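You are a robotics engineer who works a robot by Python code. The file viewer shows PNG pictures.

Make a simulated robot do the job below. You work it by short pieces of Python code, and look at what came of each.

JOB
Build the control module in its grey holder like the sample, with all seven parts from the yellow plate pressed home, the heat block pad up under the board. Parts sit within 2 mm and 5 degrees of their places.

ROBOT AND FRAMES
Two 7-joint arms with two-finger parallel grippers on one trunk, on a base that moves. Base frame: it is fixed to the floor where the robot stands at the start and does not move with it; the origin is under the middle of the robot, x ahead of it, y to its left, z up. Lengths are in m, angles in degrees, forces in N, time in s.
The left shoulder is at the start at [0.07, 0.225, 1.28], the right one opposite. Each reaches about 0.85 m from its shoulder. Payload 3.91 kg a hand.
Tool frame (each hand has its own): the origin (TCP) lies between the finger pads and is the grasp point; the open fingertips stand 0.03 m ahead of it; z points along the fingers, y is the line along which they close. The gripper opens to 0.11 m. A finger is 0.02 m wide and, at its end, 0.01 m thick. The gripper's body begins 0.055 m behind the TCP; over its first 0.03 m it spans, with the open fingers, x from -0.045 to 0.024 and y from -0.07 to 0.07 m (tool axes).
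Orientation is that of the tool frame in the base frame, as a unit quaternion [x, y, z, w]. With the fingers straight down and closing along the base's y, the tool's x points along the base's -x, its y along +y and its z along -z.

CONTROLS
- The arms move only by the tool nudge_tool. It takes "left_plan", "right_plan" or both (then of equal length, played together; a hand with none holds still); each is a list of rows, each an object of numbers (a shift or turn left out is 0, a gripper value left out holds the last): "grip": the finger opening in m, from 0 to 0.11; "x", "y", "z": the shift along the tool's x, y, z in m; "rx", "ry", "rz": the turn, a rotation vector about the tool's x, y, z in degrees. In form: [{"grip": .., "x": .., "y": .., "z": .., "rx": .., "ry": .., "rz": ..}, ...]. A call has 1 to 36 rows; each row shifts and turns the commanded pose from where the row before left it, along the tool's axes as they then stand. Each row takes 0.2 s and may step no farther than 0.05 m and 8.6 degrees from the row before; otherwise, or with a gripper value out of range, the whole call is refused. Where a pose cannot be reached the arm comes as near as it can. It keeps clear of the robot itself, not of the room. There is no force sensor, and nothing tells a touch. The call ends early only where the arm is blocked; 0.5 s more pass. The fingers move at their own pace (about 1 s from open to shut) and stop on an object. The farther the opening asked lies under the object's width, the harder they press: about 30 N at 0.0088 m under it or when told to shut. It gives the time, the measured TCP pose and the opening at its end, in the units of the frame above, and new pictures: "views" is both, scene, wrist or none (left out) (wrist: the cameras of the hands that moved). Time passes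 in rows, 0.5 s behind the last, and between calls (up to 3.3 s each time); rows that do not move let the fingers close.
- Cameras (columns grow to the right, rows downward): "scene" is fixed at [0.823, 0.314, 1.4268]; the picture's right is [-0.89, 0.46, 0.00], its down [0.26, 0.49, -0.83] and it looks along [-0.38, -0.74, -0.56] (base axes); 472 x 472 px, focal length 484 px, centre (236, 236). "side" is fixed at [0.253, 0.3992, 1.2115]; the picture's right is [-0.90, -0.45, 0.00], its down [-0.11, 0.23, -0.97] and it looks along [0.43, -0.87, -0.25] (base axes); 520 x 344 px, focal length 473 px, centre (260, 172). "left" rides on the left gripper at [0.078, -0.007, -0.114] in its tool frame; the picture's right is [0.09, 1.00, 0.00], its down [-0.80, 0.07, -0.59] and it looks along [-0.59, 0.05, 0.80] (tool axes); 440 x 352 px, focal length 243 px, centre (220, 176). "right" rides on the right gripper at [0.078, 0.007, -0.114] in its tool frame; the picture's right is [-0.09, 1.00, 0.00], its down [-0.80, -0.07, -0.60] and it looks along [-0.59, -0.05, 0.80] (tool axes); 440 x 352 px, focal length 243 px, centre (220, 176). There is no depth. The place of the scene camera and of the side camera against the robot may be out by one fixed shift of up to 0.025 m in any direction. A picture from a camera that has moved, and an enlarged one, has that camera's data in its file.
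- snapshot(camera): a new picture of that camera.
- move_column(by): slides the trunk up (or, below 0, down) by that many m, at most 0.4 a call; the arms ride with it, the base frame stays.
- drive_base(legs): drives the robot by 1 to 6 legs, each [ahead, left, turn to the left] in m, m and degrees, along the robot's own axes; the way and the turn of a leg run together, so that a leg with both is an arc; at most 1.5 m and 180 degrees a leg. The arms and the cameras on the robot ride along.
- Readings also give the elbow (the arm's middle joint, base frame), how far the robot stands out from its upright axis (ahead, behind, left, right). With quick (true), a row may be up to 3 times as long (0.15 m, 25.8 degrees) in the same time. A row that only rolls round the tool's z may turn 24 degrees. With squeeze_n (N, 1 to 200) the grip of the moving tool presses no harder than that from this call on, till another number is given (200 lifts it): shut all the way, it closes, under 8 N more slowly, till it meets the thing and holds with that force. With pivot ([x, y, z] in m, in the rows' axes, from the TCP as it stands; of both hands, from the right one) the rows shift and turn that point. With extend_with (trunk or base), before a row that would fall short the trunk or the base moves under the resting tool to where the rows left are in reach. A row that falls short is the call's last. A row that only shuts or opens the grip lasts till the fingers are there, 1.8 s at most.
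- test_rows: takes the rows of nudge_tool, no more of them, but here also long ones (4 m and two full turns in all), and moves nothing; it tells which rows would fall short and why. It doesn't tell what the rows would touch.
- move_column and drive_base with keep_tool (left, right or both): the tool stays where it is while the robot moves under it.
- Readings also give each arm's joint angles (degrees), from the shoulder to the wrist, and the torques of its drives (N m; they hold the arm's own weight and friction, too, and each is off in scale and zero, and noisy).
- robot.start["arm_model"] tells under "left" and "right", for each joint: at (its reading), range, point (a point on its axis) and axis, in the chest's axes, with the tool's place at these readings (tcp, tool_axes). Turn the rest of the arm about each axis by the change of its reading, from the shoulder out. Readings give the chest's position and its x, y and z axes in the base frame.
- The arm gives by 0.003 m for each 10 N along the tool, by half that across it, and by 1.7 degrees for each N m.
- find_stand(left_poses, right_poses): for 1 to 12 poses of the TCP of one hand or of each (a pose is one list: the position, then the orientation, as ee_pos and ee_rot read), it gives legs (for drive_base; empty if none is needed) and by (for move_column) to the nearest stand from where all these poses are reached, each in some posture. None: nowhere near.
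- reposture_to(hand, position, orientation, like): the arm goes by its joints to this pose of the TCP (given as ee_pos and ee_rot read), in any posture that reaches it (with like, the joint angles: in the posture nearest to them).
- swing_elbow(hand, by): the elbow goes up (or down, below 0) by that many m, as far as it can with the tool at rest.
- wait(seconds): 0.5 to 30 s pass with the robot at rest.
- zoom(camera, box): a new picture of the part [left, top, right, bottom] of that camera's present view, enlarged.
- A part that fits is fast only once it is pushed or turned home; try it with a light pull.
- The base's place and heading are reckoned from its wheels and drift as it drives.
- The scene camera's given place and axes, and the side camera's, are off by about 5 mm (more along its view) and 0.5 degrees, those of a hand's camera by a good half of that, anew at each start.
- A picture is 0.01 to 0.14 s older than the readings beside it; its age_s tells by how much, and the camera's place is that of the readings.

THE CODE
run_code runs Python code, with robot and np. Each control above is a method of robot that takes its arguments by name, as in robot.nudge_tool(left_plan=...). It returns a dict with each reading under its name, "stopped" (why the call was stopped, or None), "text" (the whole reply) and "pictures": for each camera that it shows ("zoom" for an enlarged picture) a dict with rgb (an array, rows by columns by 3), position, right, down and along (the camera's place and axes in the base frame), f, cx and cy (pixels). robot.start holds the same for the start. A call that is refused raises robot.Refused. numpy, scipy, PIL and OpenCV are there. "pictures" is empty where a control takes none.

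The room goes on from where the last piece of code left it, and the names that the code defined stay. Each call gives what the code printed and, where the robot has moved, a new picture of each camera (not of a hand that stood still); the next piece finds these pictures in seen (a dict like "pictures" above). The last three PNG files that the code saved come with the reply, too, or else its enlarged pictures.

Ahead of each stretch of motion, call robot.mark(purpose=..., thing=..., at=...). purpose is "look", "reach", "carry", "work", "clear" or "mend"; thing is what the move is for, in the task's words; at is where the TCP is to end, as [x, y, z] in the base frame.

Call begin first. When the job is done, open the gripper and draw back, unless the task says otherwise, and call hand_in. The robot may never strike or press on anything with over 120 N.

Request:
begin()

```text
The code runs in /workdir/runs/start0.
t: 0.0
left_ee_pos: [0.512, -0.0102, 1.2075]
left_ee_rot: [0.0, 1.0, 0.001, 0.0]
left_grip_width: 0.1103
left_joint angles: [128.9, 1.3, -112.7, 72.0, -83.6, 43.1, 155.1]
left_joint torques: [17.13, 5.02, 5.73, -4.59, 0.05, 0.03, 0.04]
left_elbow: [0.308, 0.2138, 1.4622]
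right_ee_pos: [0.3902, -0.4757, 1.1145]
right_ee_rot: [0.001, 1.0, 0.0, -0.001]
right_grip_width: 0.1101
right_joint angles: [-2.3, 118.8, -1.9, 105.8, -77.2, 26.3, 108.9]
right_joint torques: [9.07, 12.0, 7.67, -3.57, -0.08, -0.01, -0.11]
right_elbow: [0.0947, -0.4888, 1.4225]
trunk travel left (down, up): [-0.775, 0.165]
robot x, y, heading: [-0.0004, 0.0013, -0.2]
stands out: [0.563, 0.265, 0.286, 0.564]
chest position: [0.0033, -0.0033, 1.2792]
chest axes: [[1.0, 0.0, -0.0037], [0.0, 1.0, 0.0022], [0.0037, -0.0022, 1.0]]
at 0 s; pictures: scene, right, left, side
```

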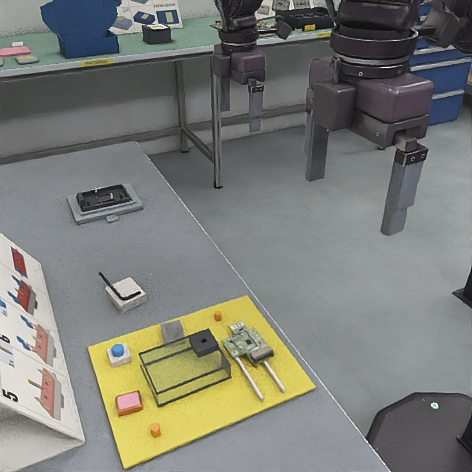

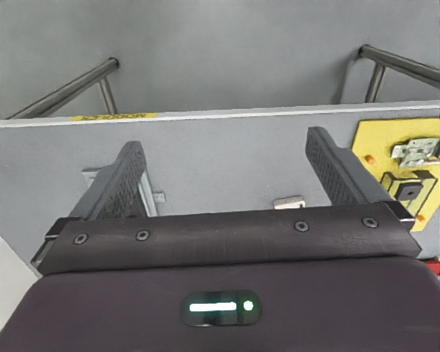

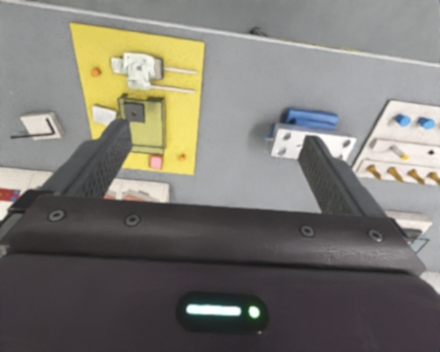

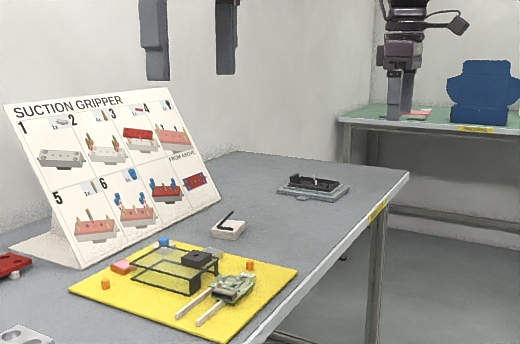

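```python
import numpy as np, json
from PIL import Image
print(robot.start.keys())
for k,v in robot.start['pictures'].items():
    print(k,{a:(np.round(b,4).tolist() if a!='rgb' else b.shape) for a,b in v.items()})
print(robot.start['arm_model'])
def Z(cam,box,name):
    r=robot.zoom(camera=cam,box=box)
    p=r['pictures']['zoom']
    Image.fromarray(p['rgb']).save(name)
    print(name,p['rgb'].shape,{a:np.round(b,4).tolist() for a,b in p.items() if a!='rgb'})
    return p
z1=Z('scene',[80,280,330,472],'a1.png')
z2=Z('scene',[55,160,155,260],'a2.png')
z3=Z('side',[60,220,310,344],'a3.png')
```

```text
dict_keys(['stopped', 'text', 't', 'left_ee_pos', 'left_ee_rot', 'left_grip_width', 'left_joint angles', 'left_joint torques', 'left_elbow', 'right_ee_pos', 'right_ee_rot', 'right_grip_width', 'right_joint angles', 'right_joint torques', 'right_elbow', 'trunk travel left (down, up)', 'robot x, y, heading', 'stands out', 'chest position', 'chest axes', 'pictures', 'arm_model'])
scene {'position': [0.823, 0.314, 1.4268], 'right': [-0.8865, 0.4628, 0.0], 'down': [0.2573, 0.4929, -0.8311], 'along': [-0.3846, -0.7368, -0.556], 'f': 484.2, 'cx': 236.0, 'cy': 236.0, 'age_s': 0.043, 'rgb': (472, 472, 3)}
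right {'position': [0.3093, -0.4705, 1.2308], 'right': [0.088, 0.9961, 0.0017], 'down': [0.8014, -0.0719, 0.5937], 'along': [0.5915, -0.0509, -0.8047], 'f': 242.9, 'cx': 220.0, 'cy': 176.0, 'age_s': 0.039, 'rgb': (352, 440, 3)}
left {'position': [0.4329, -0.0169, 1.3227], 'right': [-0.0885, 0.996, 0.0022], 'down': [0.8013, 0.0699, 0.5942], 'along': [0.5917, 0.0544, -0.8043], 'f': 242.9, 'cx': 220.0, 'cy': 176.0, 'age_s': 0.052, 'rgb': (352, 440, 3)}
side {'position': [0.253, 0.3992, 1.2115], 'right': [-0.8953, -0.4455, 0.0], 'down': [-0.1128, 0.2266, -0.9674], 'along': [0.431, -0.8661, -0.2531], 'f': 472.6, 'cx': 260.0, 'cy': 172.0, 'age_s': 0.049, 'rgb': (344, 520, 3)}
{'left': {'at': [128.9, 1.35, -112.65, 72.01, -83.65, 43.14, 155.15], 'range': [[-66.0, 170.0], [-23.0, 147.0], [-147.0, 147.0], [2.0, 144.0], [-84.0, 84.0], [-115.0, 115.0], [-172.0, 172.0]], 'point': [[0.0653, 0.1578, 0.0001], [0.0653, 0.2278, -0.0001], [0.1351, 0.2301, 0.0567], [0.3032, 0.2168, 0.1835], [0.455, -0.025, 0.176], [0.502, -0.0037, 0.1215], [0.5023, -0.0039, 0.0665]], 'axis': [[0.0, -1.0, 0.0022], [-0.6308, 0.0017, 0.7759], [-0.7757, -0.0249, -0.6306], [0.5751, 0.3835, -0.7226], [-0.6575, -0.3089, -0.6872], [-0.4201, 0.9075, -0.006], [-0.0068, 0.0034, 1.0]], 'slides': [False, False, False, False, False, False, False], 'tcp': [0.5033, -0.0043, -0.0685], 'tool_axes': [[-1.0, 0.0001, -0.0068], [0.0002, 1.0, -0.0034], [0.0068, -0.0034, -1.0]]}, 'right': {'at': [-2.26, 118.76, -1.88, 105.8, -77.2, 26.25, 108.94], 'range': [[-66.0, 170.0], [-23.0, 147.0], [-147.0, 147.0], [2.0, 144.0], [-84.0, 84.0], [-115.0, 115.0], [-172.0, 172.0]], 'point': [[0.0653, -0.1522, 0.0008], [0.0653, -0.2222, 0.0009], [0.0668, -0.301, 0.0444], [0.0904, -0.4852, 0.1445], [0.3684, -0.4385, 0.0983], [0.3796, -0.4701, 0.0312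], [0.38, -0.4703, -0.0238]], 'axis': [[0.0, -1.0, 0.0022], [-0.9994, 0.0001, 0.0357], [0.0172, -0.8756, 0.4828], [0.0641, 0.4828, 0.8734], [0.2883, -0.8468, 0.447], [0.9459, 0.3245, 0.0048], [0.0063, -0.0034, -1.0]], 'slides': [False, False, False, False, False, False, False], 'tcp': [0.3808, -0.4708, -0.1588], 'tool_axes': [[-1.0, 0.0, -0.0063], [0.0001, 1.0, -0.0034], [0.0063, -0.0034, -1.0]]}}
a1.png (472, 472, 3) {'position': [0.823, 0.314, 1.4268], 'right': [-0.8865, 0.4628, 0.0], 'down': [0.2573, 0.4929, -0.8311], 'along': [-0.3846, -0.7368, -0.556], 'f': 914.1, 'cx': 294.5, 'cy': 26.4, 'age_s': 0.043}
a2.png (472, 472, 3) {'position': [0.823, 0.314, 1.4268], 'right': [-0.8865, 0.4628, 0.0], 'down': [0.2573, 0.4929, -0.8311], 'along': [-0.3846, -0.7368, -0.556], 'f': 2285.3, 'cx': 854.3, 'cy': 358.7, 'age_s': 0.043}
a3.png (344, 520, 3) {'position': [0.253, 0.3992, 1.2115], 'right': [-0.8953, -0.4455, 0.0], 'down': [-0.1128, 0.2266, -0.9674], 'along': [0.431, -0.8661, -0.2531], 'f': 982.9, 'cx': 416.0, 'cy': -13.8, 'age_s': 0.049}
at 0 s; pictures: a1.png, a2.png, a3.png
```

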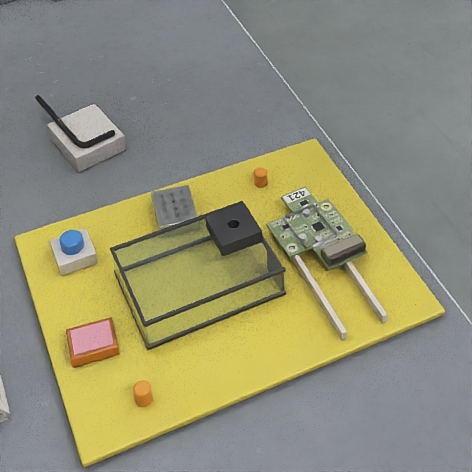

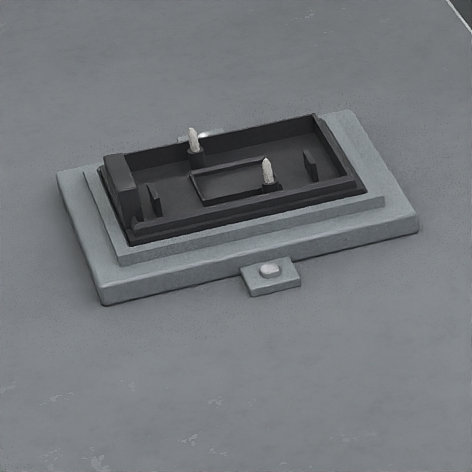

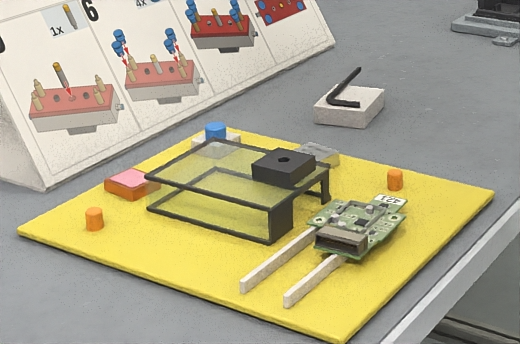

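```python
z=Z('scene',[0,0,236,120],'a1.png')
z=Z('scene',[230,0,350,80],'a2.png')
z=Z('side',[260,140,380,220],'a3.png')
```

```text
a1.png (472, 472, 3) {'position': [0.823, 0.314, 1.4268], 'right': [-0.8865, 0.4628, 0.0], 'down': [0.2573, 0.4929, -0.8311], 'along': [-0.3846, -0.7368, -0.556], 'f': 968.4, 'cx': 472.0, 'cy': 472.0, 'age_s': 0.043}
a2.png (472, 472, 3) {'position': [0.823, 0.314, 1.4268], 'right': [-0.8865, 0.4628, 0.0], 'down': [0.2573, 0.4929, -0.8311], 'along': [-0.3846, -0.7368, -0.556], 'f': 1904.4, 'cx': 23.6, 'cy': 928.3, 'age_s': 0.043}
a3.png (344, 520, 3) {'position': [0.253, 0.3992, 1.2115], 'right': [-0.8953, -0.4455, 0.0], 'down': [-0.1128, 0.2266, -0.9674], 'along': [0.431, -0.8661, -0.2531], 'f': 2032.0, 'cx': 2.0, 'cy': 137.6, 'age_s': 0.049}
at 0 s; pictures: a1.png, a2.png, a3.png
```

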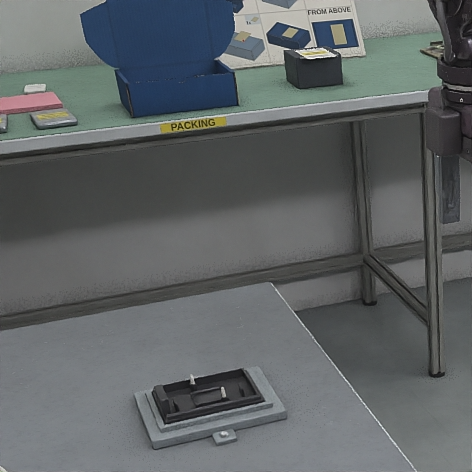

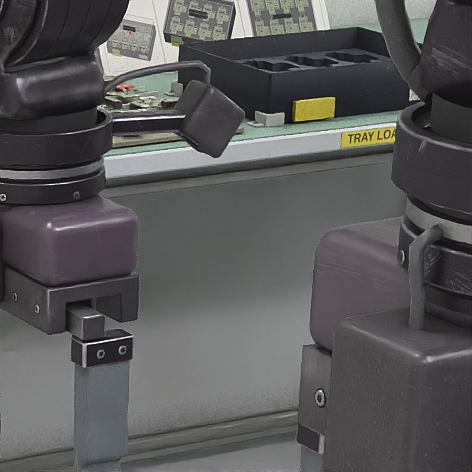

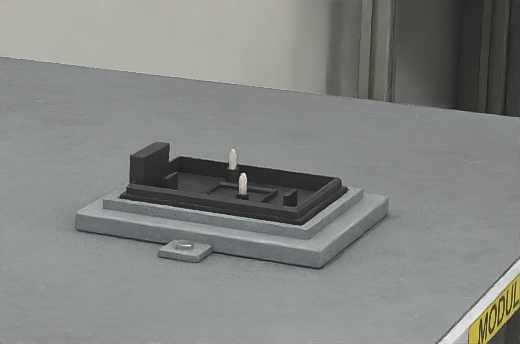

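```python
z=Z('left',[50,10,230,190],'a1.png')
z=Z('left',[250,70,440,270],'a2.png')
z=Z('right',[0,90,220,266],'a3.png')
```

```text
a1.png (352, 440, 3) {'position': [0.4329, -0.0169, 1.3227], 'right': [-0.0885, 0.996, 0.0022], 'down': [0.8013, 0.0699, 0.5942], 'along': [0.5917, 0.0544, -0.8043], 'f': 474.9, 'cx': 376.4, 'cy': 324.6, 'age_s': 0.052}
a2.png (352, 440, 3) {'position': [0.4329, -0.0169, 1.3227], 'right': [-0.0885, 0.996, 0.0022], 'down': [0.8013, 0.0699, 0.5942], 'along': [0.5917, 0.0544, -0.8043], 'f': 427.4, 'cx': 52.8, 'cy': 186.6, 'age_s': 0.052}
a3.png (352, 440, 3) {'position': [0.3093, -0.4705, 1.2308], 'right': [0.088, 0.9961, 0.0017], 'down': [0.8014, -0.0719, 0.5937], 'along': [0.5915, -0.0509, -0.8047], 'f': 485.7, 'cx': 440.0, 'cy': 172.0, 'age_s': 0.039}
at 0 s; pictures: a1.png, a2.png, a3.png
```

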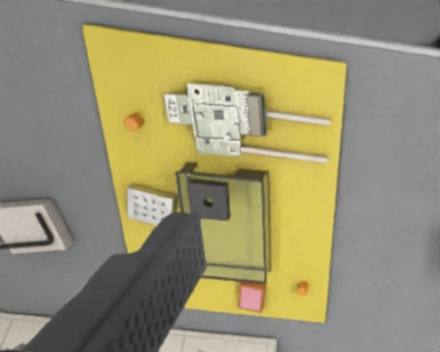

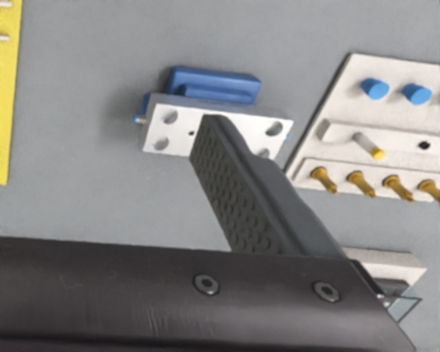

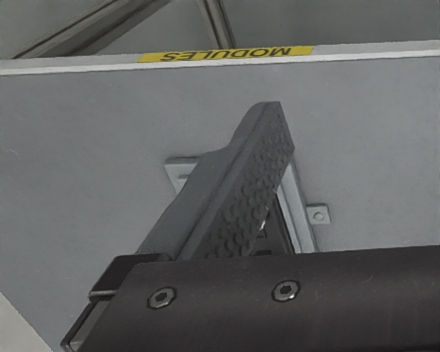

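```python
S=robot.start['pictures']
def ray(p,u,v):
    d=np.array(p['along'])+np.array(p['right'])*(u-p['cx'])/p['f']+np.array(p['down'])*(v-p['cy'])/p['f']
    return np.array(p['position'],float),d/np.linalg.norm(d)
def onz(p,u,v,z):
    o,d=ray(p,u,v); return o+d*(z-o[2])/d[2]
def tri(obs):
    A=np.zeros((3,3));b=np.zeros(3)
    for p,u,v in obs:
        o,d=ray(p,u,v);M=np.eye(3)-np.outer(d,d);A+=M;b+=M@o
    X=np.linalg.solve(A,b)
    return X,[float(np.linalg.norm(np.cross(X-ray(p,u,v)[0],ray(p,u,v)[1]))) for p,u,v in obs]
def proj(p,X):
    d=np.array(X)-np.array(p['position']);zz=d@np.array(p['along'])
    return np.stack([p['cx']+p['f']*(d@np.array(p['right']))/zz,p['cy']+p['f']*(d@np.array(p['down']))/zz],-1)
np.set_printoptions(precision=4,suppress=True,linewidth=160)
print(tri([(S['scene'],247,295),(S['left'],70,23),(S['side'],297,270)]))
print(tri([(S['scene'],316,386),(S['left'],204,42)]))
print(tri([(S['scene'],125,466),(S['left'],195,174),(S['side'],68,289)]))
print(tri([(S['scene'],247,295),(S['right'],358,120)]))
z=Z('left',[370,190,440,280],'a1.png')
z=Z('side',[0,220,120,344],'a2.png')
z=Z('side',[0,80,240,280],'a3.png')
```

```text
(array([ 0.5005, -0.2514,  0.8661]), [0.004875986442289869, 0.012738131110132618, 0.009038757296167557])
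(array([ 0.5008, -0.0413,  0.851 ]), [0.004787361025599348, 0.004787361025599296])
(array([ 0.7848, -0.0446,  0.8614]), [0.004219982872321578, 0.01070819538495224, 0.007978635280503854])
(array([ 0.4953, -0.2612,  0.8563]), [0.004713686731206262, 0.004713686731206349])
a1.png (352, 440, 3) {'position': [0.4329, -0.0169, 1.3227], 'right': [-0.0885, 0.996, 0.0022], 'down': [0.8013, 0.0699, 0.5942], 'along': [0.5917, 0.0544, -0.8043], 'f': 949.9, 'cx': -420.4, 'cy': -54.8, 'age_s': 0.052}
a2.png (344, 520, 3) {'position': [0.253, 0.3992, 1.2115], 'right': [-0.8953, -0.4455, 0.0], 'down': [-0.1128, 0.2266, -0.9674], 'along': [0.431, -0.8661, -0.2531], 'f': 1311.0, 'cx': 721.3, 'cy': -133.2, 'age_s': 0.049}
a3.png (344, 520, 3) {'position': [0.253, 0.3992, 1.2115], 'right': [-0.8953, -0.4455, 0.0], 'down': [-0.1128, 0.2266, -0.9674], 'along': [0.431, -0.8661, -0.2531], 'f': 812.8, 'cx': 447.2, 'cy': 158.2, 'age_s': 0.049}
at 0 s; pictures: a1.png, a2.png, a3.png
```

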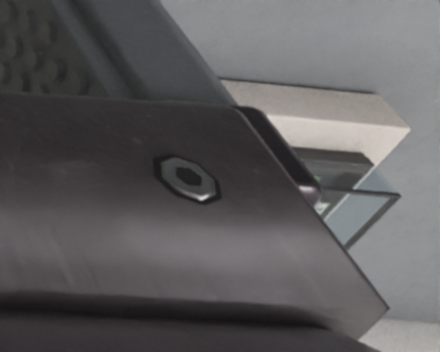

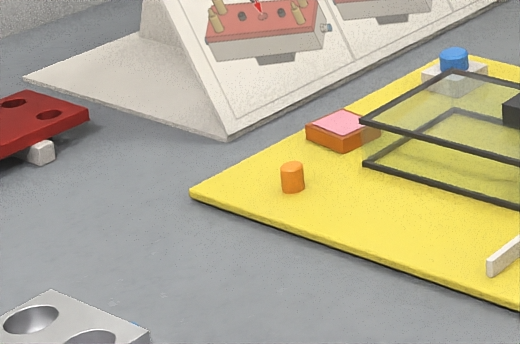

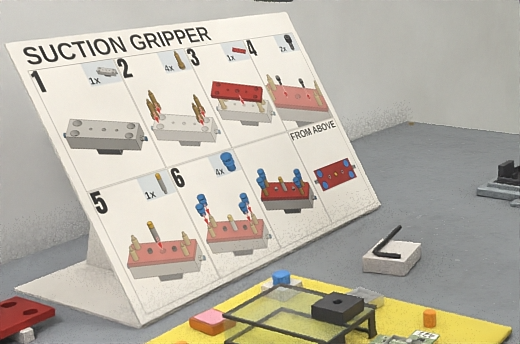

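```python
for uv,zz in [((436,222),0.87),((431,240),0.9),((419,229),0.88),((400,212),0.86)]: print(onz(S['left'],*uv,zz))
for uv in [(67,198),(77,222),(143,208),(129,184),(105,200)]: print('holder',onz(S['scene'],*uv,0.865))
print('hex',onz(S['scene'],126,292,0.87))
for uv in [(88,347),(247,295),(316,386),(125,466),(85,443),(0,233)]: print('plate',onz(S['scene'],*uv,0.86))
for uv in [(0,1),(330,50),(440,65),(330,350),(170,185),(260,135),(388,100),(350,178)]: print('L',uv,onz(S['left'],*uv,0.86))
print(robot.start['text'])
```

```text
[0.8692 0.6087 0.87  ]
[0.908 0.597 0.9  ]
[0.8895 0.5658 0.88  ]
[0.8505 0.5029 0.86  ]
holder [ 0.7138 -0.7586  0.865 ]
holder [ 0.7164 -0.6397  0.865 ]
holder [ 0.5695 -0.6308  0.865 ]
holder [ 0.5626 -0.7597  0.865 ]
holder [ 0.6367 -0.7076  0.865 ]
hex [ 0.692  -0.3562  0.87  ]
plate [ 0.7815 -0.267   0.86  ]
plate [ 0.501  -0.2605  0.86  ]
plate [ 0.5085 -0.0397  0.86  ]
plate [ 0.7877 -0.0489  0.86  ]
plate [ 0.8242 -0.103   0.86  ]
plate [ 0.8702 -0.6794  0.86  ]
L (0, 1) [ 0.4683 -0.3535  0.86  ]
L (330, 50) [0.4895 0.1784 0.86  ]
L (440, 65) [0.4955 0.3815 0.86  ]
L (330, 350) [1.812  0.6637 0.86  ]
L (170, 185) [ 0.811  -0.1044  0.86  ]
L (260, 135) [0.659  0.0888 0.86  ]
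L (388, 100) [0.5638 0.3207 0.86  ]
L (350, 178) [0.7523 0.324  0.86  ]
t: 0.0
left_ee_pos: [0.512, -0.0102, 1.2075]
left_ee_rot: [0.0, 1.0, 0.001, 0.0]
left_grip_width: 0.1103
left_joint angles: [128.9, 1.3, -112.7, 72.0, -83.6, 43.1, 155.1]
left_joint torques: [17.13, 5.02, 5.73, -4.59, 0.05, 0.03, 0.04]
left_elbow: [0.308, 0.2138, 1.4622]
right_ee_pos: [0.3902, -0.4757, 1.1145]
right_ee_rot: [0.001, 1.0, 0.0, -0.001]
right_grip_width: 0.1101
right_joint angles: [-2.3, 118.8, -1.9, 105.8, -77.2, 26.3, 108.9]
right_joint torques: [9.07, 12.0, 7.67, -3.57, -0.08, -0.01, -0.11]
right_elbow: [0.0947, -0.4888, 1.4225]
trunk travel left (down, up): [-0.775, 0.165]
robot x, y, heading: [-0.0004, 0.0013, -0.2]
stands out: [0.563, 0.265, 0.286, 0.564]
chest position: [0.0033, -0.0033, 1.2792]
chest axes: [[1.0, 0.0, -0.0037], [0.0, 1.0, 0.0022], [0.0037, -0.0022, 1.0]]
at 0 s; pictures: none, as the robot has not moved
```

```python
def Zs(cam,box,name,scale=2):
    r=robot.zoom(camera=cam,box=box)
    p=r['pictures']['zoom']
    im=Image.fromarray(p['rgb']); 
    if scale!=1: im=im.resize((im.width*scale,im.height*scale),Image.BICUBIC)
    im.save(name)
    q=dict(p); q['f']=p['f']*scale; q['cx']=p['cx']*scale; q['cy']=p['cy']*scale; q['rgb']=np.array(im)
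    print(name,im.size,'f',round(q['f'],1))
    return q
sA=Zs('scene',[212,315,292,395],'a1.png')
sB=Zs('scene',[135,315,235,415],'a2.png')
sC=Zs('scene',[92,335,198,441],'a3.png')
```

```text
a1.png (944, 944) f 5713.4
a2.png (944, 944) f 4570.6
a3.png (944, 944) f 4312.0
at 0 s; pictures: a1.png, a2.png, a3.png
```

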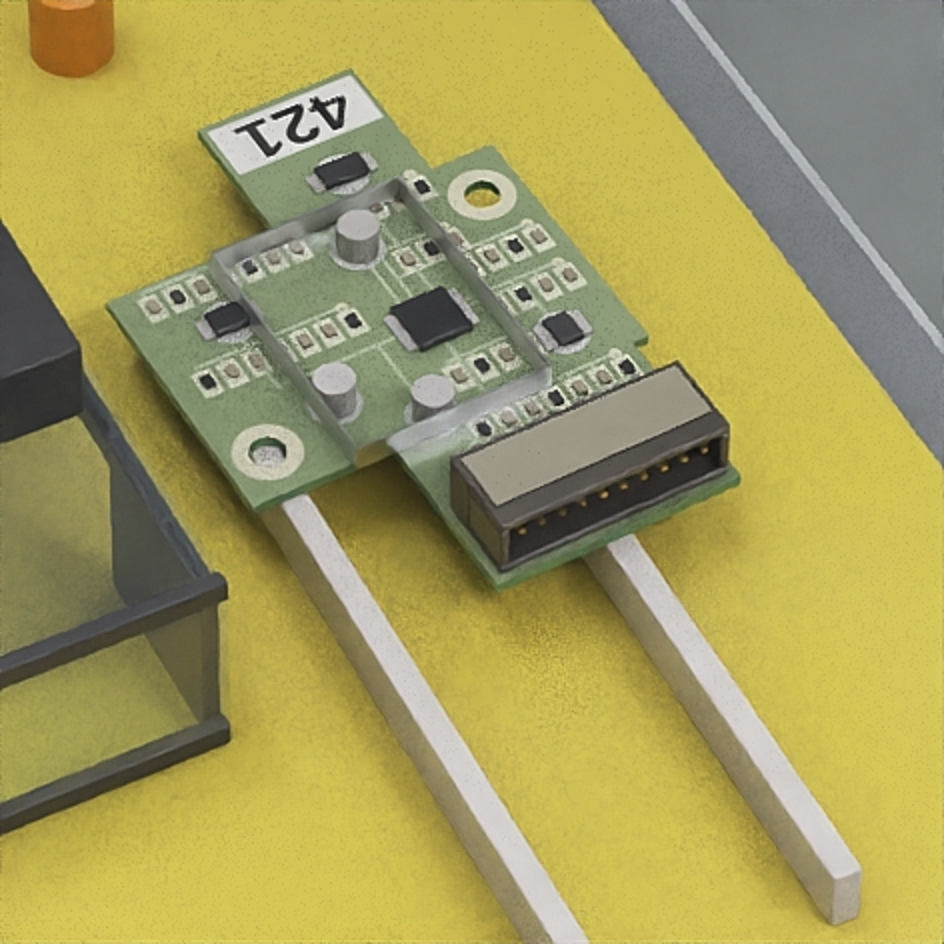

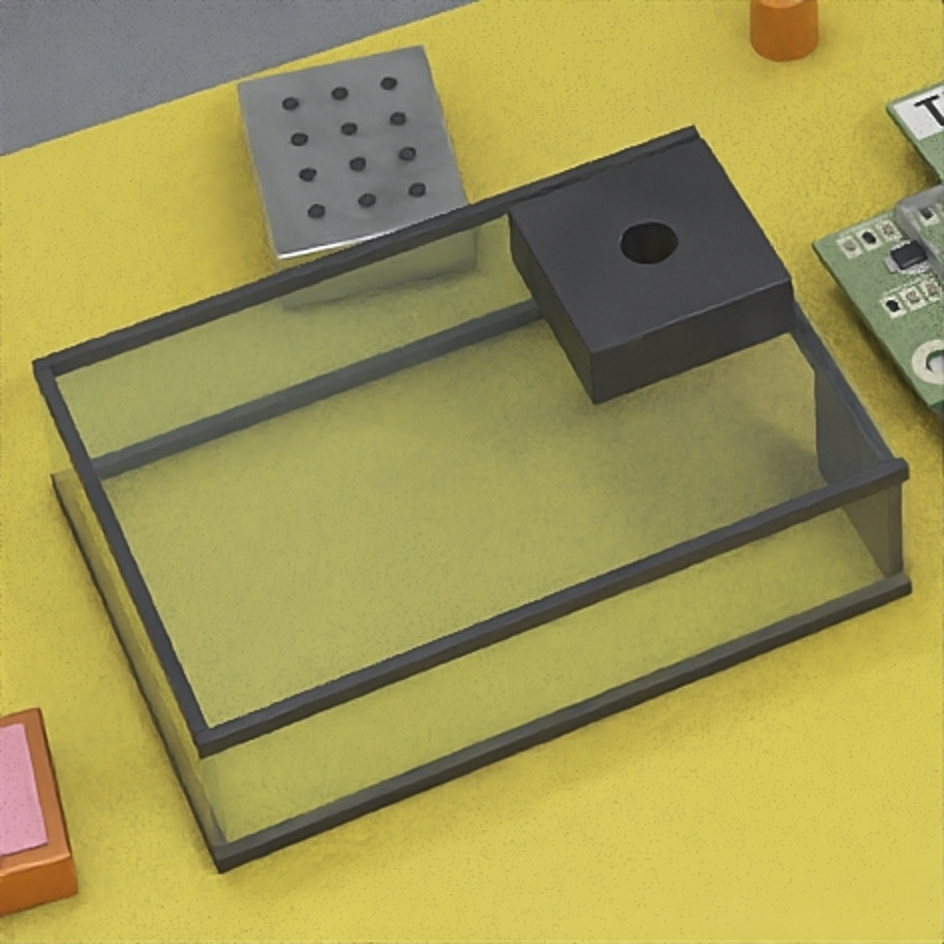

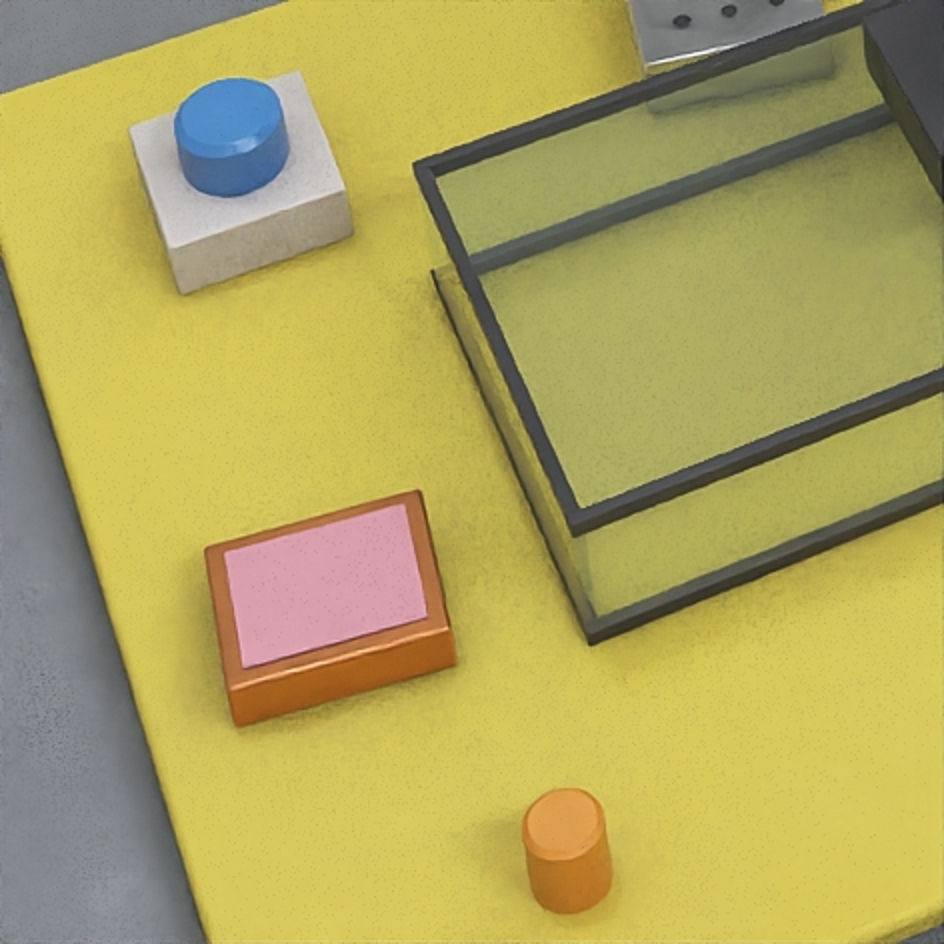

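```python
dA=Zs('side',[170,255,290,335],'a1.png')
dB=Zs('side',[120,230,240,310],'a2.png')
dC=Zs('side',[270,160,357,218],'a3.png')
```

```text
a1.png (1040, 688) f 4064.0
a2.png (1040, 688) f 4064.0
a3.png (1040, 688) f 5605.6
at 0 s; pictures: a1.png, a2.png, a3.png
```

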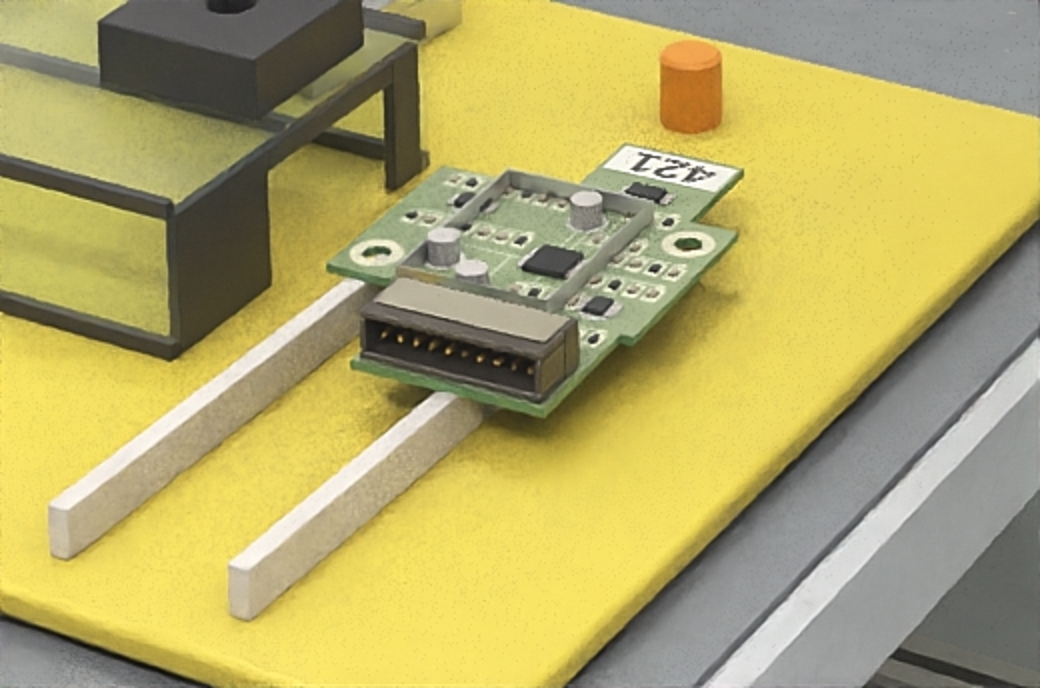

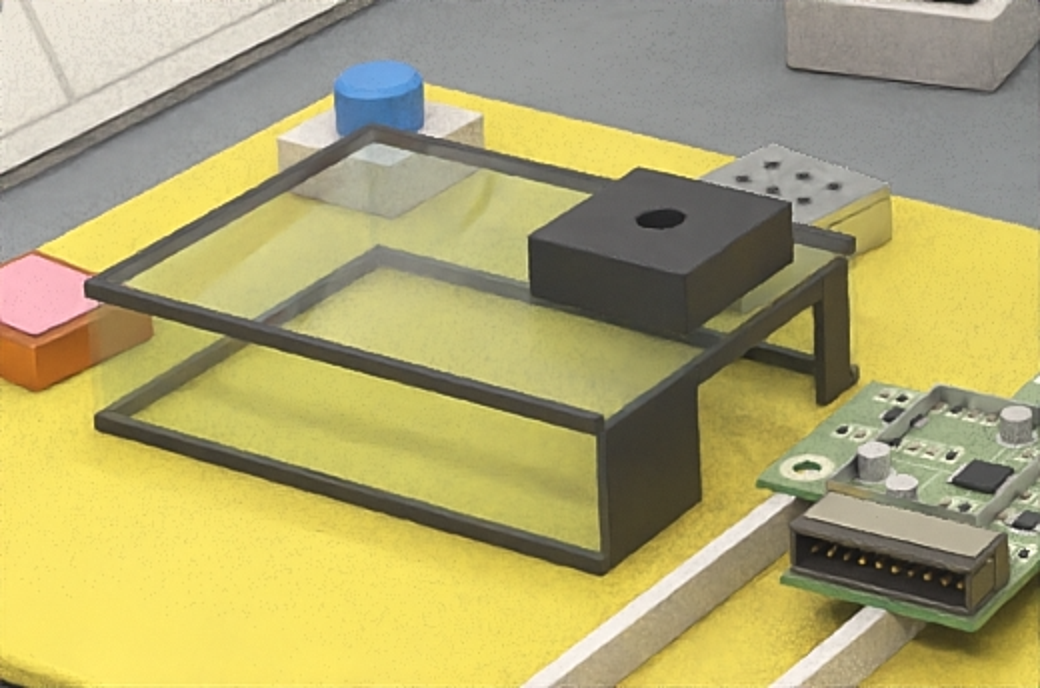

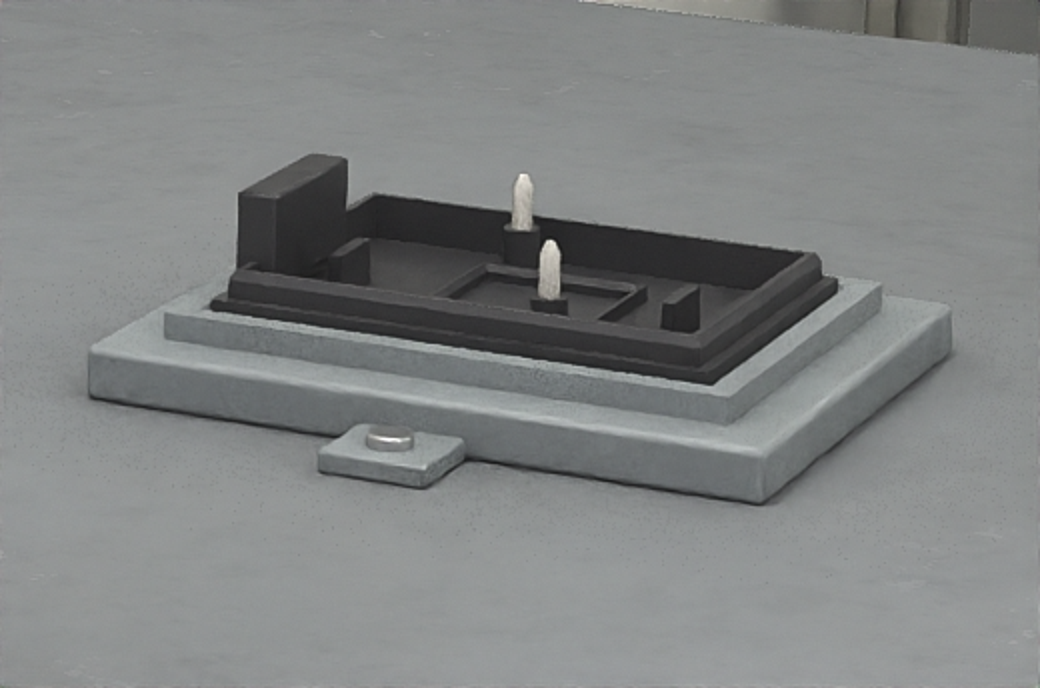

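```python
sH=Zs('scene',[65,163,145,243],'a1.png')
def P(o,n=''):
    X,e=tri(o); print(n,X,np.round(np.array(e)*1000,1)); return X
P([(sA,481,194),(dA,687,243)],'hole1')
P([(sA,267,451),(dA,377,252)],'hole2')
P([(sA,356,224),(dA,587,198)],'capacitor')
P([(sA,353,70),(dA,744,168)],'tab corner')
P([(sB,649,241),(dB,661,217)],'boss hole')
P([(sB,592,352),(dB,529,237)],'boss corner')
P([(sB,200,738),(dB,86,281)],'cover top corner')
P([(sB,220,871),(dB,96,427)],'cover bottom corner')
P([(sC,230,115),(dB,379,77)],'button')
print(onz(S['right'],113,62,0),onz(S['right'],365,50,0),onz(S['left'],255,30,0))
for zz in (0.15,0.25,0.35): print([onz(S['scene'],*uv,zz) for uv in [(366,440),(385,408),(420,394),(460,392)]])
z=Zs('scene',[330,340,472,472],'a2.png',1)
```

```text
a1.png (944, 944) f 5713.4
hole1 [ 0.5468 -0.1585  0.8792] [1.6 1.6]
hole2 [ 0.5925 -0.132   0.879 ] [1.4 1.4]
capacitor [ 0.566  -0.1578  0.8834] [1.5 1.5]
tab corner [ 0.5507 -0.1873  0.8791] [1.4 1.4]
boss hole [ 0.6335 -0.1504  0.9089] [1. 1.]
boss corner [ 0.6502 -0.1342  0.9083] [1. 1.]
cover top corner [ 0.724  -0.1038  0.8971] [0.9 0.9]
cover bottom corner [ 0.724  -0.1031  0.8688] [0.7 0.7]
button [ 0.7452 -0.2132  0.8904] [0.4 0.4]
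[ 0.5098 -0.9882  0.    ] [0.5621 0.1728 0.    ] [0.5437 0.1607 0.    ]
[array([ 0.0985, -0.2565,  0.15  ]), array([-0.026 , -0.3149,  0.15  ]), array([-0.161 , -0.3036,  0.15  ]), array([-0.2803, -0.25  ,  0.15  ])]
[array([ 0.1552, -0.2118,  0.25  ]), array([ 0.0405, -0.2657,  0.25  ]), array([-0.084 , -0.2552,  0.25  ]), array([-0.1939, -0.2059,  0.25  ])]
[array([ 0.212 , -0.1671,  0.35  ]), array([ 0.107 , -0.2164,  0.35  ]), array([-0.0069, -0.2068,  0.35  ]), array([-0.1075, -0.1617,  0.35  ])]
a2.png (472, 472) f 1609.4
at 0 s; pictures: a1.png, a2.png
```

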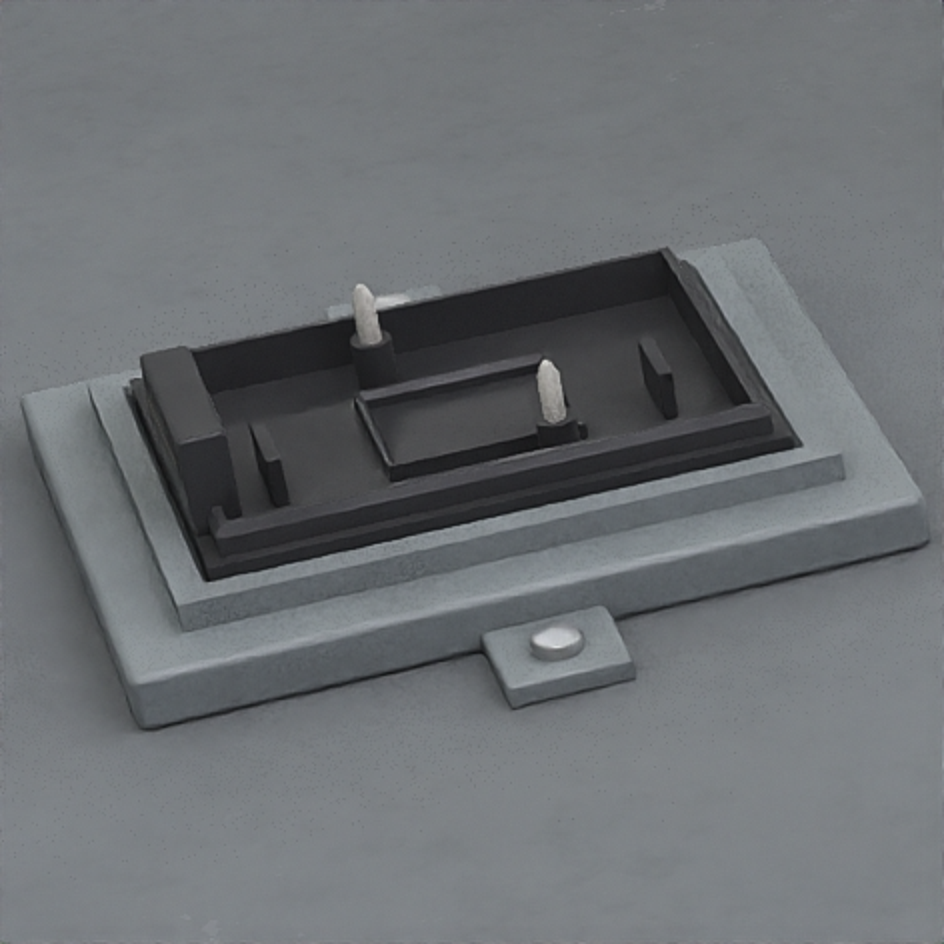

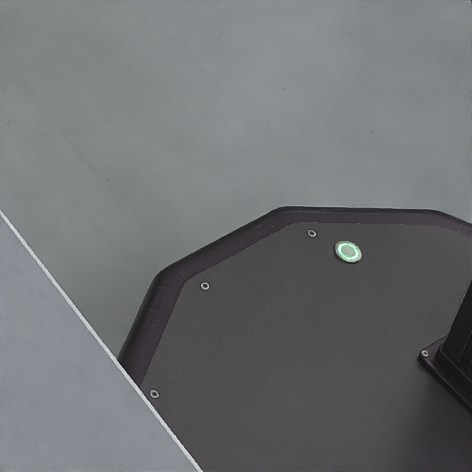

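```python
P([(sH,362,285),(dC,523,174)],'far post tip')
P([(sH,548,360),(dC,550,240)],'near post tip')
P([(sH,371,341),(dC,522,229)],'far post seat')
P([(sH,556,420),(dC,549,301)],'near post seat')
P([(sH,142,727),(dC,89,397)],'holder corner bottom +x+y')
P([(sH,930,543),(dC,760,503)],'holder corner bottom -x+y')
P([(sH,762,239),(dC,950,305)],'holder corner top -x-y')
P([(sH,557,637),(dC,390,434)],'screw')
P([(sH,209,580),(dC,211,308)],'tray corner +x+y')
P([(sH,803,446),(dC,714,385)],'tray corner -x+y')
P([(sH,667,249),(dC,812,253)],'rim corner -x-y')
P([(sH,175,442),(dC,239,195)],'block top +x+y')
P([(sH,187,347),(dC,347,157)],'block top -x-y')
P([(sH,355,397),(dC,484,265)],'pocket +x-y')
P([(sH,545,354),(dC,646,285)],'pocket -x-y')
for n,p,pts,zz in [('heat',sC,[(205,548),(421,490),(451,628),(230,690)],0.879),('cap1',sC,[(565,822)],0.881),('lid',sB,[(238,82),(422,45),(470,225),(276,258)],0.877),
  ('cover',sB,[(35,362),(693,127),(906,463),(200,738)],0.897),('board',sA,[(198,131),(353,70),(497,146),(647,335),(741,478),(497,583),(255,505),(106,301)],0.879)]:
    print(n);print(np.array([onz(p,*uv,zz) for uv in pts]))
print(onz(S['scene'],217.5,313,0.881))
```

```text
far post tip [ 0.6518 -0.714   0.8983] [1.2 1.2]
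near post tip [ 0.6282 -0.6661  0.8986] [1.5 1.5]
far post seat [ 0.6519 -0.7146  0.8857] [1.2 1.2]
near post seat [ 0.6283 -0.667   0.8852] [1.5 1.5]
holder corner bottom +x+y [ 0.7185 -0.6341  0.8606] [1.2 1.2]
holder corner bottom -x+y [ 0.569  -0.6283  0.8614] [1.8 1.8]
holder corner top -x-y [ 0.5648 -0.7459  0.8721] [1.7 1.7]
screw [ 0.6442 -0.6182  0.8676] [1.2 1.2]
tray corner +x+y [ 0.699  -0.6527  0.8775] [0.7 0.7]
tray corner -x+y [ 0.586  -0.6484  0.8778] [1.4 1.4]
rim corner -x-y [ 0.5895 -0.7242  0.886 ] [1.5 1.5]
block top +x+y [ 0.6984 -0.6662  0.8995] [1.2 1.2]
block top -x-y [ 0.6881 -0.7014  0.9004] [0.7 0.7]
pocket +x-y [ 0.658  -0.7076  0.8784] [1. 1.]
pocket -x-y [ 0.6205 -0.7059  0.8792] [1. 1.]
heat
[[ 0.7718 -0.1399  0.879 ]
 [ 0.7391 -0.135   0.879 ]
 [ 0.7431 -0.1087  0.879 ]
 [ 0.7755 -0.1134  0.879 ]]
cap1
[[ 0.7394 -0.0681  0.881 ]]
lid
[[ 0.668  -0.2463  0.877 ]
 [ 0.6368 -0.2401  0.877 ]
 [ 0.6457 -0.1972  0.877 ]
 [ 0.6766 -0.205   0.877 ]]
cover
[[ 0.7222 -0.1828  0.897 ]
 [ 0.6118 -0.182   0.897 ]
 [ 0.6131 -0.1034  0.897 ]
 [ 0.7236 -0.105   0.897 ]]
board
[[ 0.5736 -0.1886  0.879 ]
 [ 0.5496 -0.1892  0.879 ]
 [ 0.5393 -0.1674  0.879 ]
 [ 0.5389 -0.1285  0.879 ]
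 [ 0.5408 -0.102   0.879 ]
 [ 0.5764 -0.1014  0.879 ]
 [ 0.5971 -0.1264  0.879 ]
 [ 0.5984 -0.1663  0.879 ]]
[ 0.5773 -0.2222  0.881 ]
at 0 s; pictures: none, as the robot has not moved
```

```python
from scipy.spatial.transform import Rotation as R, Slerp
R0=R.from_quat([0,1,0,0])
def yawR(y,tilt=0): return R.from_euler('z',y,degrees=True)*R.from_euler('y',-tilt,degrees=True)*R0
def pose(p,y,tilt=0): return list(map(float,p))+yawR(y,tilt).as_quat().tolist()
off=np.array([0.21,-0.10,0])
ps=[pose(np.array(p)-off,y) for p,y in [((0.757,-0.124,0.895),-8),((0.739,-0.068,0.895),0),((0.745,-0.213,0.9),0),((0.568,-0.145,0.895),90),((0.668,-0.143,0.9),180),((0.64,-0.69,0.89),0),((0.67,-0.70,0.99),0),((0.757,-0.124,1.0),0)]]
print(robot.find_stand(right_poses=ps))
```

```text
{'stopped': None, 'text': 'legs: [[0.15, 0.075, 0.0]]\nby: 0.0', 'legs': [[0.15, 0.075, 0.0]], 'by': 0.0, 'pictures': {}}
at 0 s; pictures: scene, side
```

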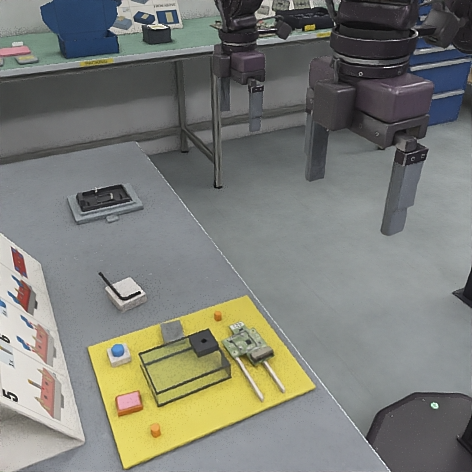

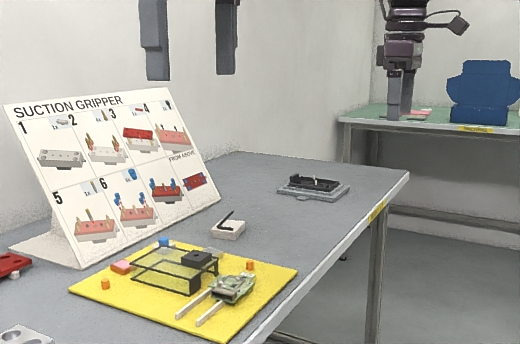

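```python
for p in ps: print(np.round(p[:3],3),robot.find_stand(right_poses=[p])['text'].replace('\n',' '))
AM=robot.start['arm_model']
def fk(h,q,full=False):
    m=AM[h];Rm=np.eye(3);t=np.zeros(3);pts=[];axs=[]
    for i in range(7):
        a=np.array(m['axis'][i]);a/=np.linalg.norm(a);p=np.array(m['point'][i])
        pts.append(Rm@p+t);axs.append(Rm@a)
        Ri=R.from_rotvec(a*np.radians(q[i]-m['at'][i])).as_matrix()
        t=Rm@(p-Ri@p)+t;Rm=Rm@Ri
    T=np.array(m['tool_axes']).T
    out=(Rm@np.array(m['tcp'])+t,Rm@T)
    return out+(np.array(pts),np.array(axs)) if full else out
from scipy.optimize import least_squares
def ik(h,p,Rt,q0,w=0.0005,marg=2):
    rg=np.array(AM[h]['range'],float);lo=rg[:,0]+marg;hi=rg[:,1]-marg
    q0=np.clip(q0,lo+1e-3,hi-1e-3)
    def f(q):
        pp,RR=fk(h,q)
        return np.r_[(pp-p)*1000,R.from_matrix(Rt.as_matrix().T@RR).as_rotvec()*200,(q-q0)*w]
    s=least_squares(f,q0,bounds=(lo,hi))
    return s.x,np.linalg.norm(s.fun[:6])
q0=np.array(AM['right']['at']);ch=np.array(robot.start['chest position'])
for p in ps:
    q,e=ik('right',np.array(p[:3])-ch,R.from_quat(p[3:]),q0); print(np.round(p[:3],3),np.round(q),round(e,1))
```

```text
[ 0.547 -0.024  0.895] legs: [[0.075, 0.0, 0.0]] by: 0.0
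[0.529 0.032 0.895] legs: [[0.0, 0.15, 0.0]] by: 0.0
[ 0.535 -0.113  0.9  ] legs: [] by: 0.0
[ 0.358 -0.045  0.895] legs: [] by: 0.0
[ 0.458 -0.043  0.9  ] legs: [] by: 0.0
[ 0.43 -0.59  0.89] legs: [] by: -0.1
[ 0.46 -0.6   0.99] legs: [[0.075, 0.0, 0.0]] by: 0.0
[ 0.547 -0.024  1.   ] legs: [[0.0, 0.0, 15.0]] by: 0.0
[ 0.547 -0.024  0.895] [-64. 145.  41. 109. -29.   6. 170.] 148.3
[0.529 0.032 0.895] [-64. 145.  44. 113. -28.   4. 165.] 174.9
[ 0.535 -0.113  0.9  ] [-64. 145.  38. 106. -34.   8. 158.] 94.6
[ 0.358 -0.045  0.895] [-64. 145.  40. 128. -35.  -3.  82.] 90.2
[ 0.458 -0.043  0.9  ] [  22.    5.  -45.   92.   55. -113.  170.] 4.5
[ 0.43 -0.59  0.89] [ 41.  68. -42.  55. -82. -14.  69.] 0.0
[ 0.46 -0.6   0.99] [-51. 125.   6.  68. -49.  37. 101.] 0.0
[ 0.547 -0.024  1.   ] [-64. 145.  55. 106. -44.  11. 163.] 107.3
at 0 s; pictures: scene, side
```

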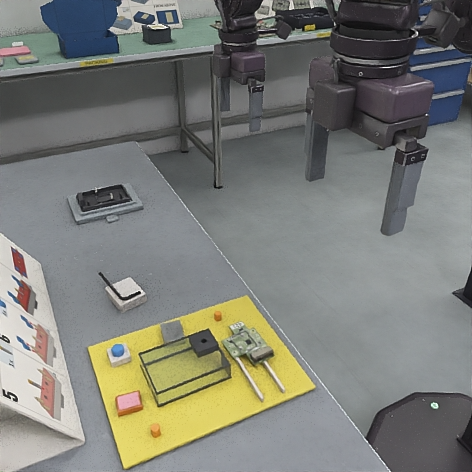

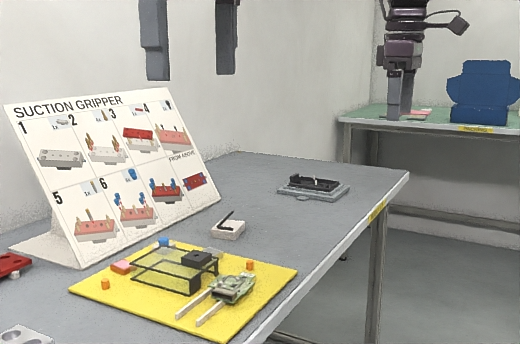

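```python
def rotv(a,th):
    K=np.array([[0,-a[2],a[1]],[a[2],0,-a[0]],[-a[1],a[0],0]])
    return np.eye(3)+np.sin(th)[:,None,None]*K+(1-np.cos(th))[:,None,None]*(K@K)
def fkb(h,Q):
    m=AM[h];N=len(Q);Rm=np.tile(np.eye(3),(N,1,1));t=np.zeros((N,3));pts=[];axs=[]
    for i in range(7):
        a=np.array(m['axis'][i]);a/=np.linalg.norm(a);p=np.array(m['point'][i])
        pts.append(Rm@p+t);axs.append(Rm@a)
        Ri=rotv(a,np.radians(Q[:,i]-m['at'][i]))
        t=np.einsum('nij,nj->ni',Rm,p-Ri@p)+t;Rm=Rm@Ri
    return Rm@np.array(m['tcp'])+t,Rm@np.array(m['tool_axes']).T,np.stack(pts,1),np.stack(axs,1)
def ikb(h,P_,Rt,Q,it=40,free7=True):
    rg=np.array(AM[h]['range'],float);lo=rg[:,0].copy();hi=rg[:,1].copy()
    if free7: lo[6]=-1e4;hi[6]=1e4
    Q=Q.copy()
    for k in range(it):
        p,Rr,pts,axs=fkb(h,Q)
        e=np.concatenate([P_-p,0.3*R.from_matrix(Rt@Rr.transpose(0,2,1)).as_rotvec()],1)
        J=np.concatenate([np.cross(axs,p[:,None]-pts),0.3*axs],2).transpose(0,2,1)
        for rep in range(2):
            dq=np.einsum('nji,nj->ni',J,np.linalg.solve(J@J.transpose(0,2,1)+1e-4*np.eye(6),e[...,None])[...,0])
            blk=((Q<=lo+1e-6)&(dq<0))|((Q>=hi-1e-6)&(dq>0))
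            J=J*(~blk)[:,None,:]
        dq=np.degrees(dq);dq*=np.minimum(1,20/np.abs(dq).max(1).clip(1e-9))[:,None]
        Q=np.clip(Q+dq,lo,hi)
    return Q,np.linalg.norm(e,axis=1),pts
rng=np.random.default_rng(0)
rg=np.array(AM['right']['range'],float)
def sols(p,y=0,N=300,h='right',tilt=0):
    Q=rng.uniform(rg[:,0],rg[:,1],(N,7))
    Q,e,pts=ikb(h,np.array(p),yawR(y,tilt).as_matrix(),Q)
    ok=e<5e-4;Q=Q[ok];Q[:,6]=(Q[:,6]+180)%360-180
    mg=np.minimum(Q-rg[:,0],rg[:,1]-Q)[:,:6].min(1)
    return Q,mg,pts[ok,3]
import time;t0=time.time()
for dz in (-0.38,-0.28,-0.18):
  print('dz',dz)
  for x in (0.35,0.42,0.49,0.55):
    s=''
    for y in (-0.65,-0.55,-0.45,-0.3,-0.15,-0.05,0.05):
        Q,mg,el=sols((x,y,dz),N=100)
        a=Q[:,4]<0
        s+=' | %4.0f %4.0f'%(mg[a].max() if a.any() else -1,mg[~a].max() if (~a).any() else -1)
    print(x,s)
print(time.time()-t0)
```

```text
dz -0.38
0.35  |   18   23 |   34   19 |   30   20 |   19    5 |   23    5 |   23    4 |   15    5
0.42  |   18   21 |   19   16 |   18   16 |   19    4 |   20    4 |   25    5 |   22    7
0.49  |   28   28 |   16   22 |   20   19 |   20    6 |   23    6 |   23    7 |   19   10
0.55  |   -1   -1 |   27   28 |   22   21 |   17    9 |   22   10 |   23   12 |   11    6
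dz -0.28
0.35  |   27   27 |   29   27 |   14   17 |   15    0 |   15   -1 |   22   -1 |   19   -1
0.42  |   20   23 |   25   18 |   23   18 |   17    1 |   14   -1 |   21   -1 |   23   -1
0.49  |   15   11 |   14   18 |   16   20 |   13    3 |   20   -1 |   22   -1 |   19   -1
0.55  |   22   22 |    7   17 |   12   20 |   16    5 |   16   -1 |   19   -1 |   13    3
dz -0.18
0.35  |   19   30 |   21   31 |   20   20 |   12    0 |   12   -1 |   19   -1 |   26    4
0.42  |   20   16 |   20   26 |   20   18 |   16    1 |   14   -1 |   19   -1 |   23    0
0.49  |   10   12 |   15   20 |   16   18 |   12    3 |    8   -1 |   21   -1 |   17   -1
0.55  |   14   13 |    6   13 |   10   19 |    8    6 |   13   -1 |   13   -1 |   12   -1
8.101525068283081
at 0 s; pictures: none, as the robot has not moved
```

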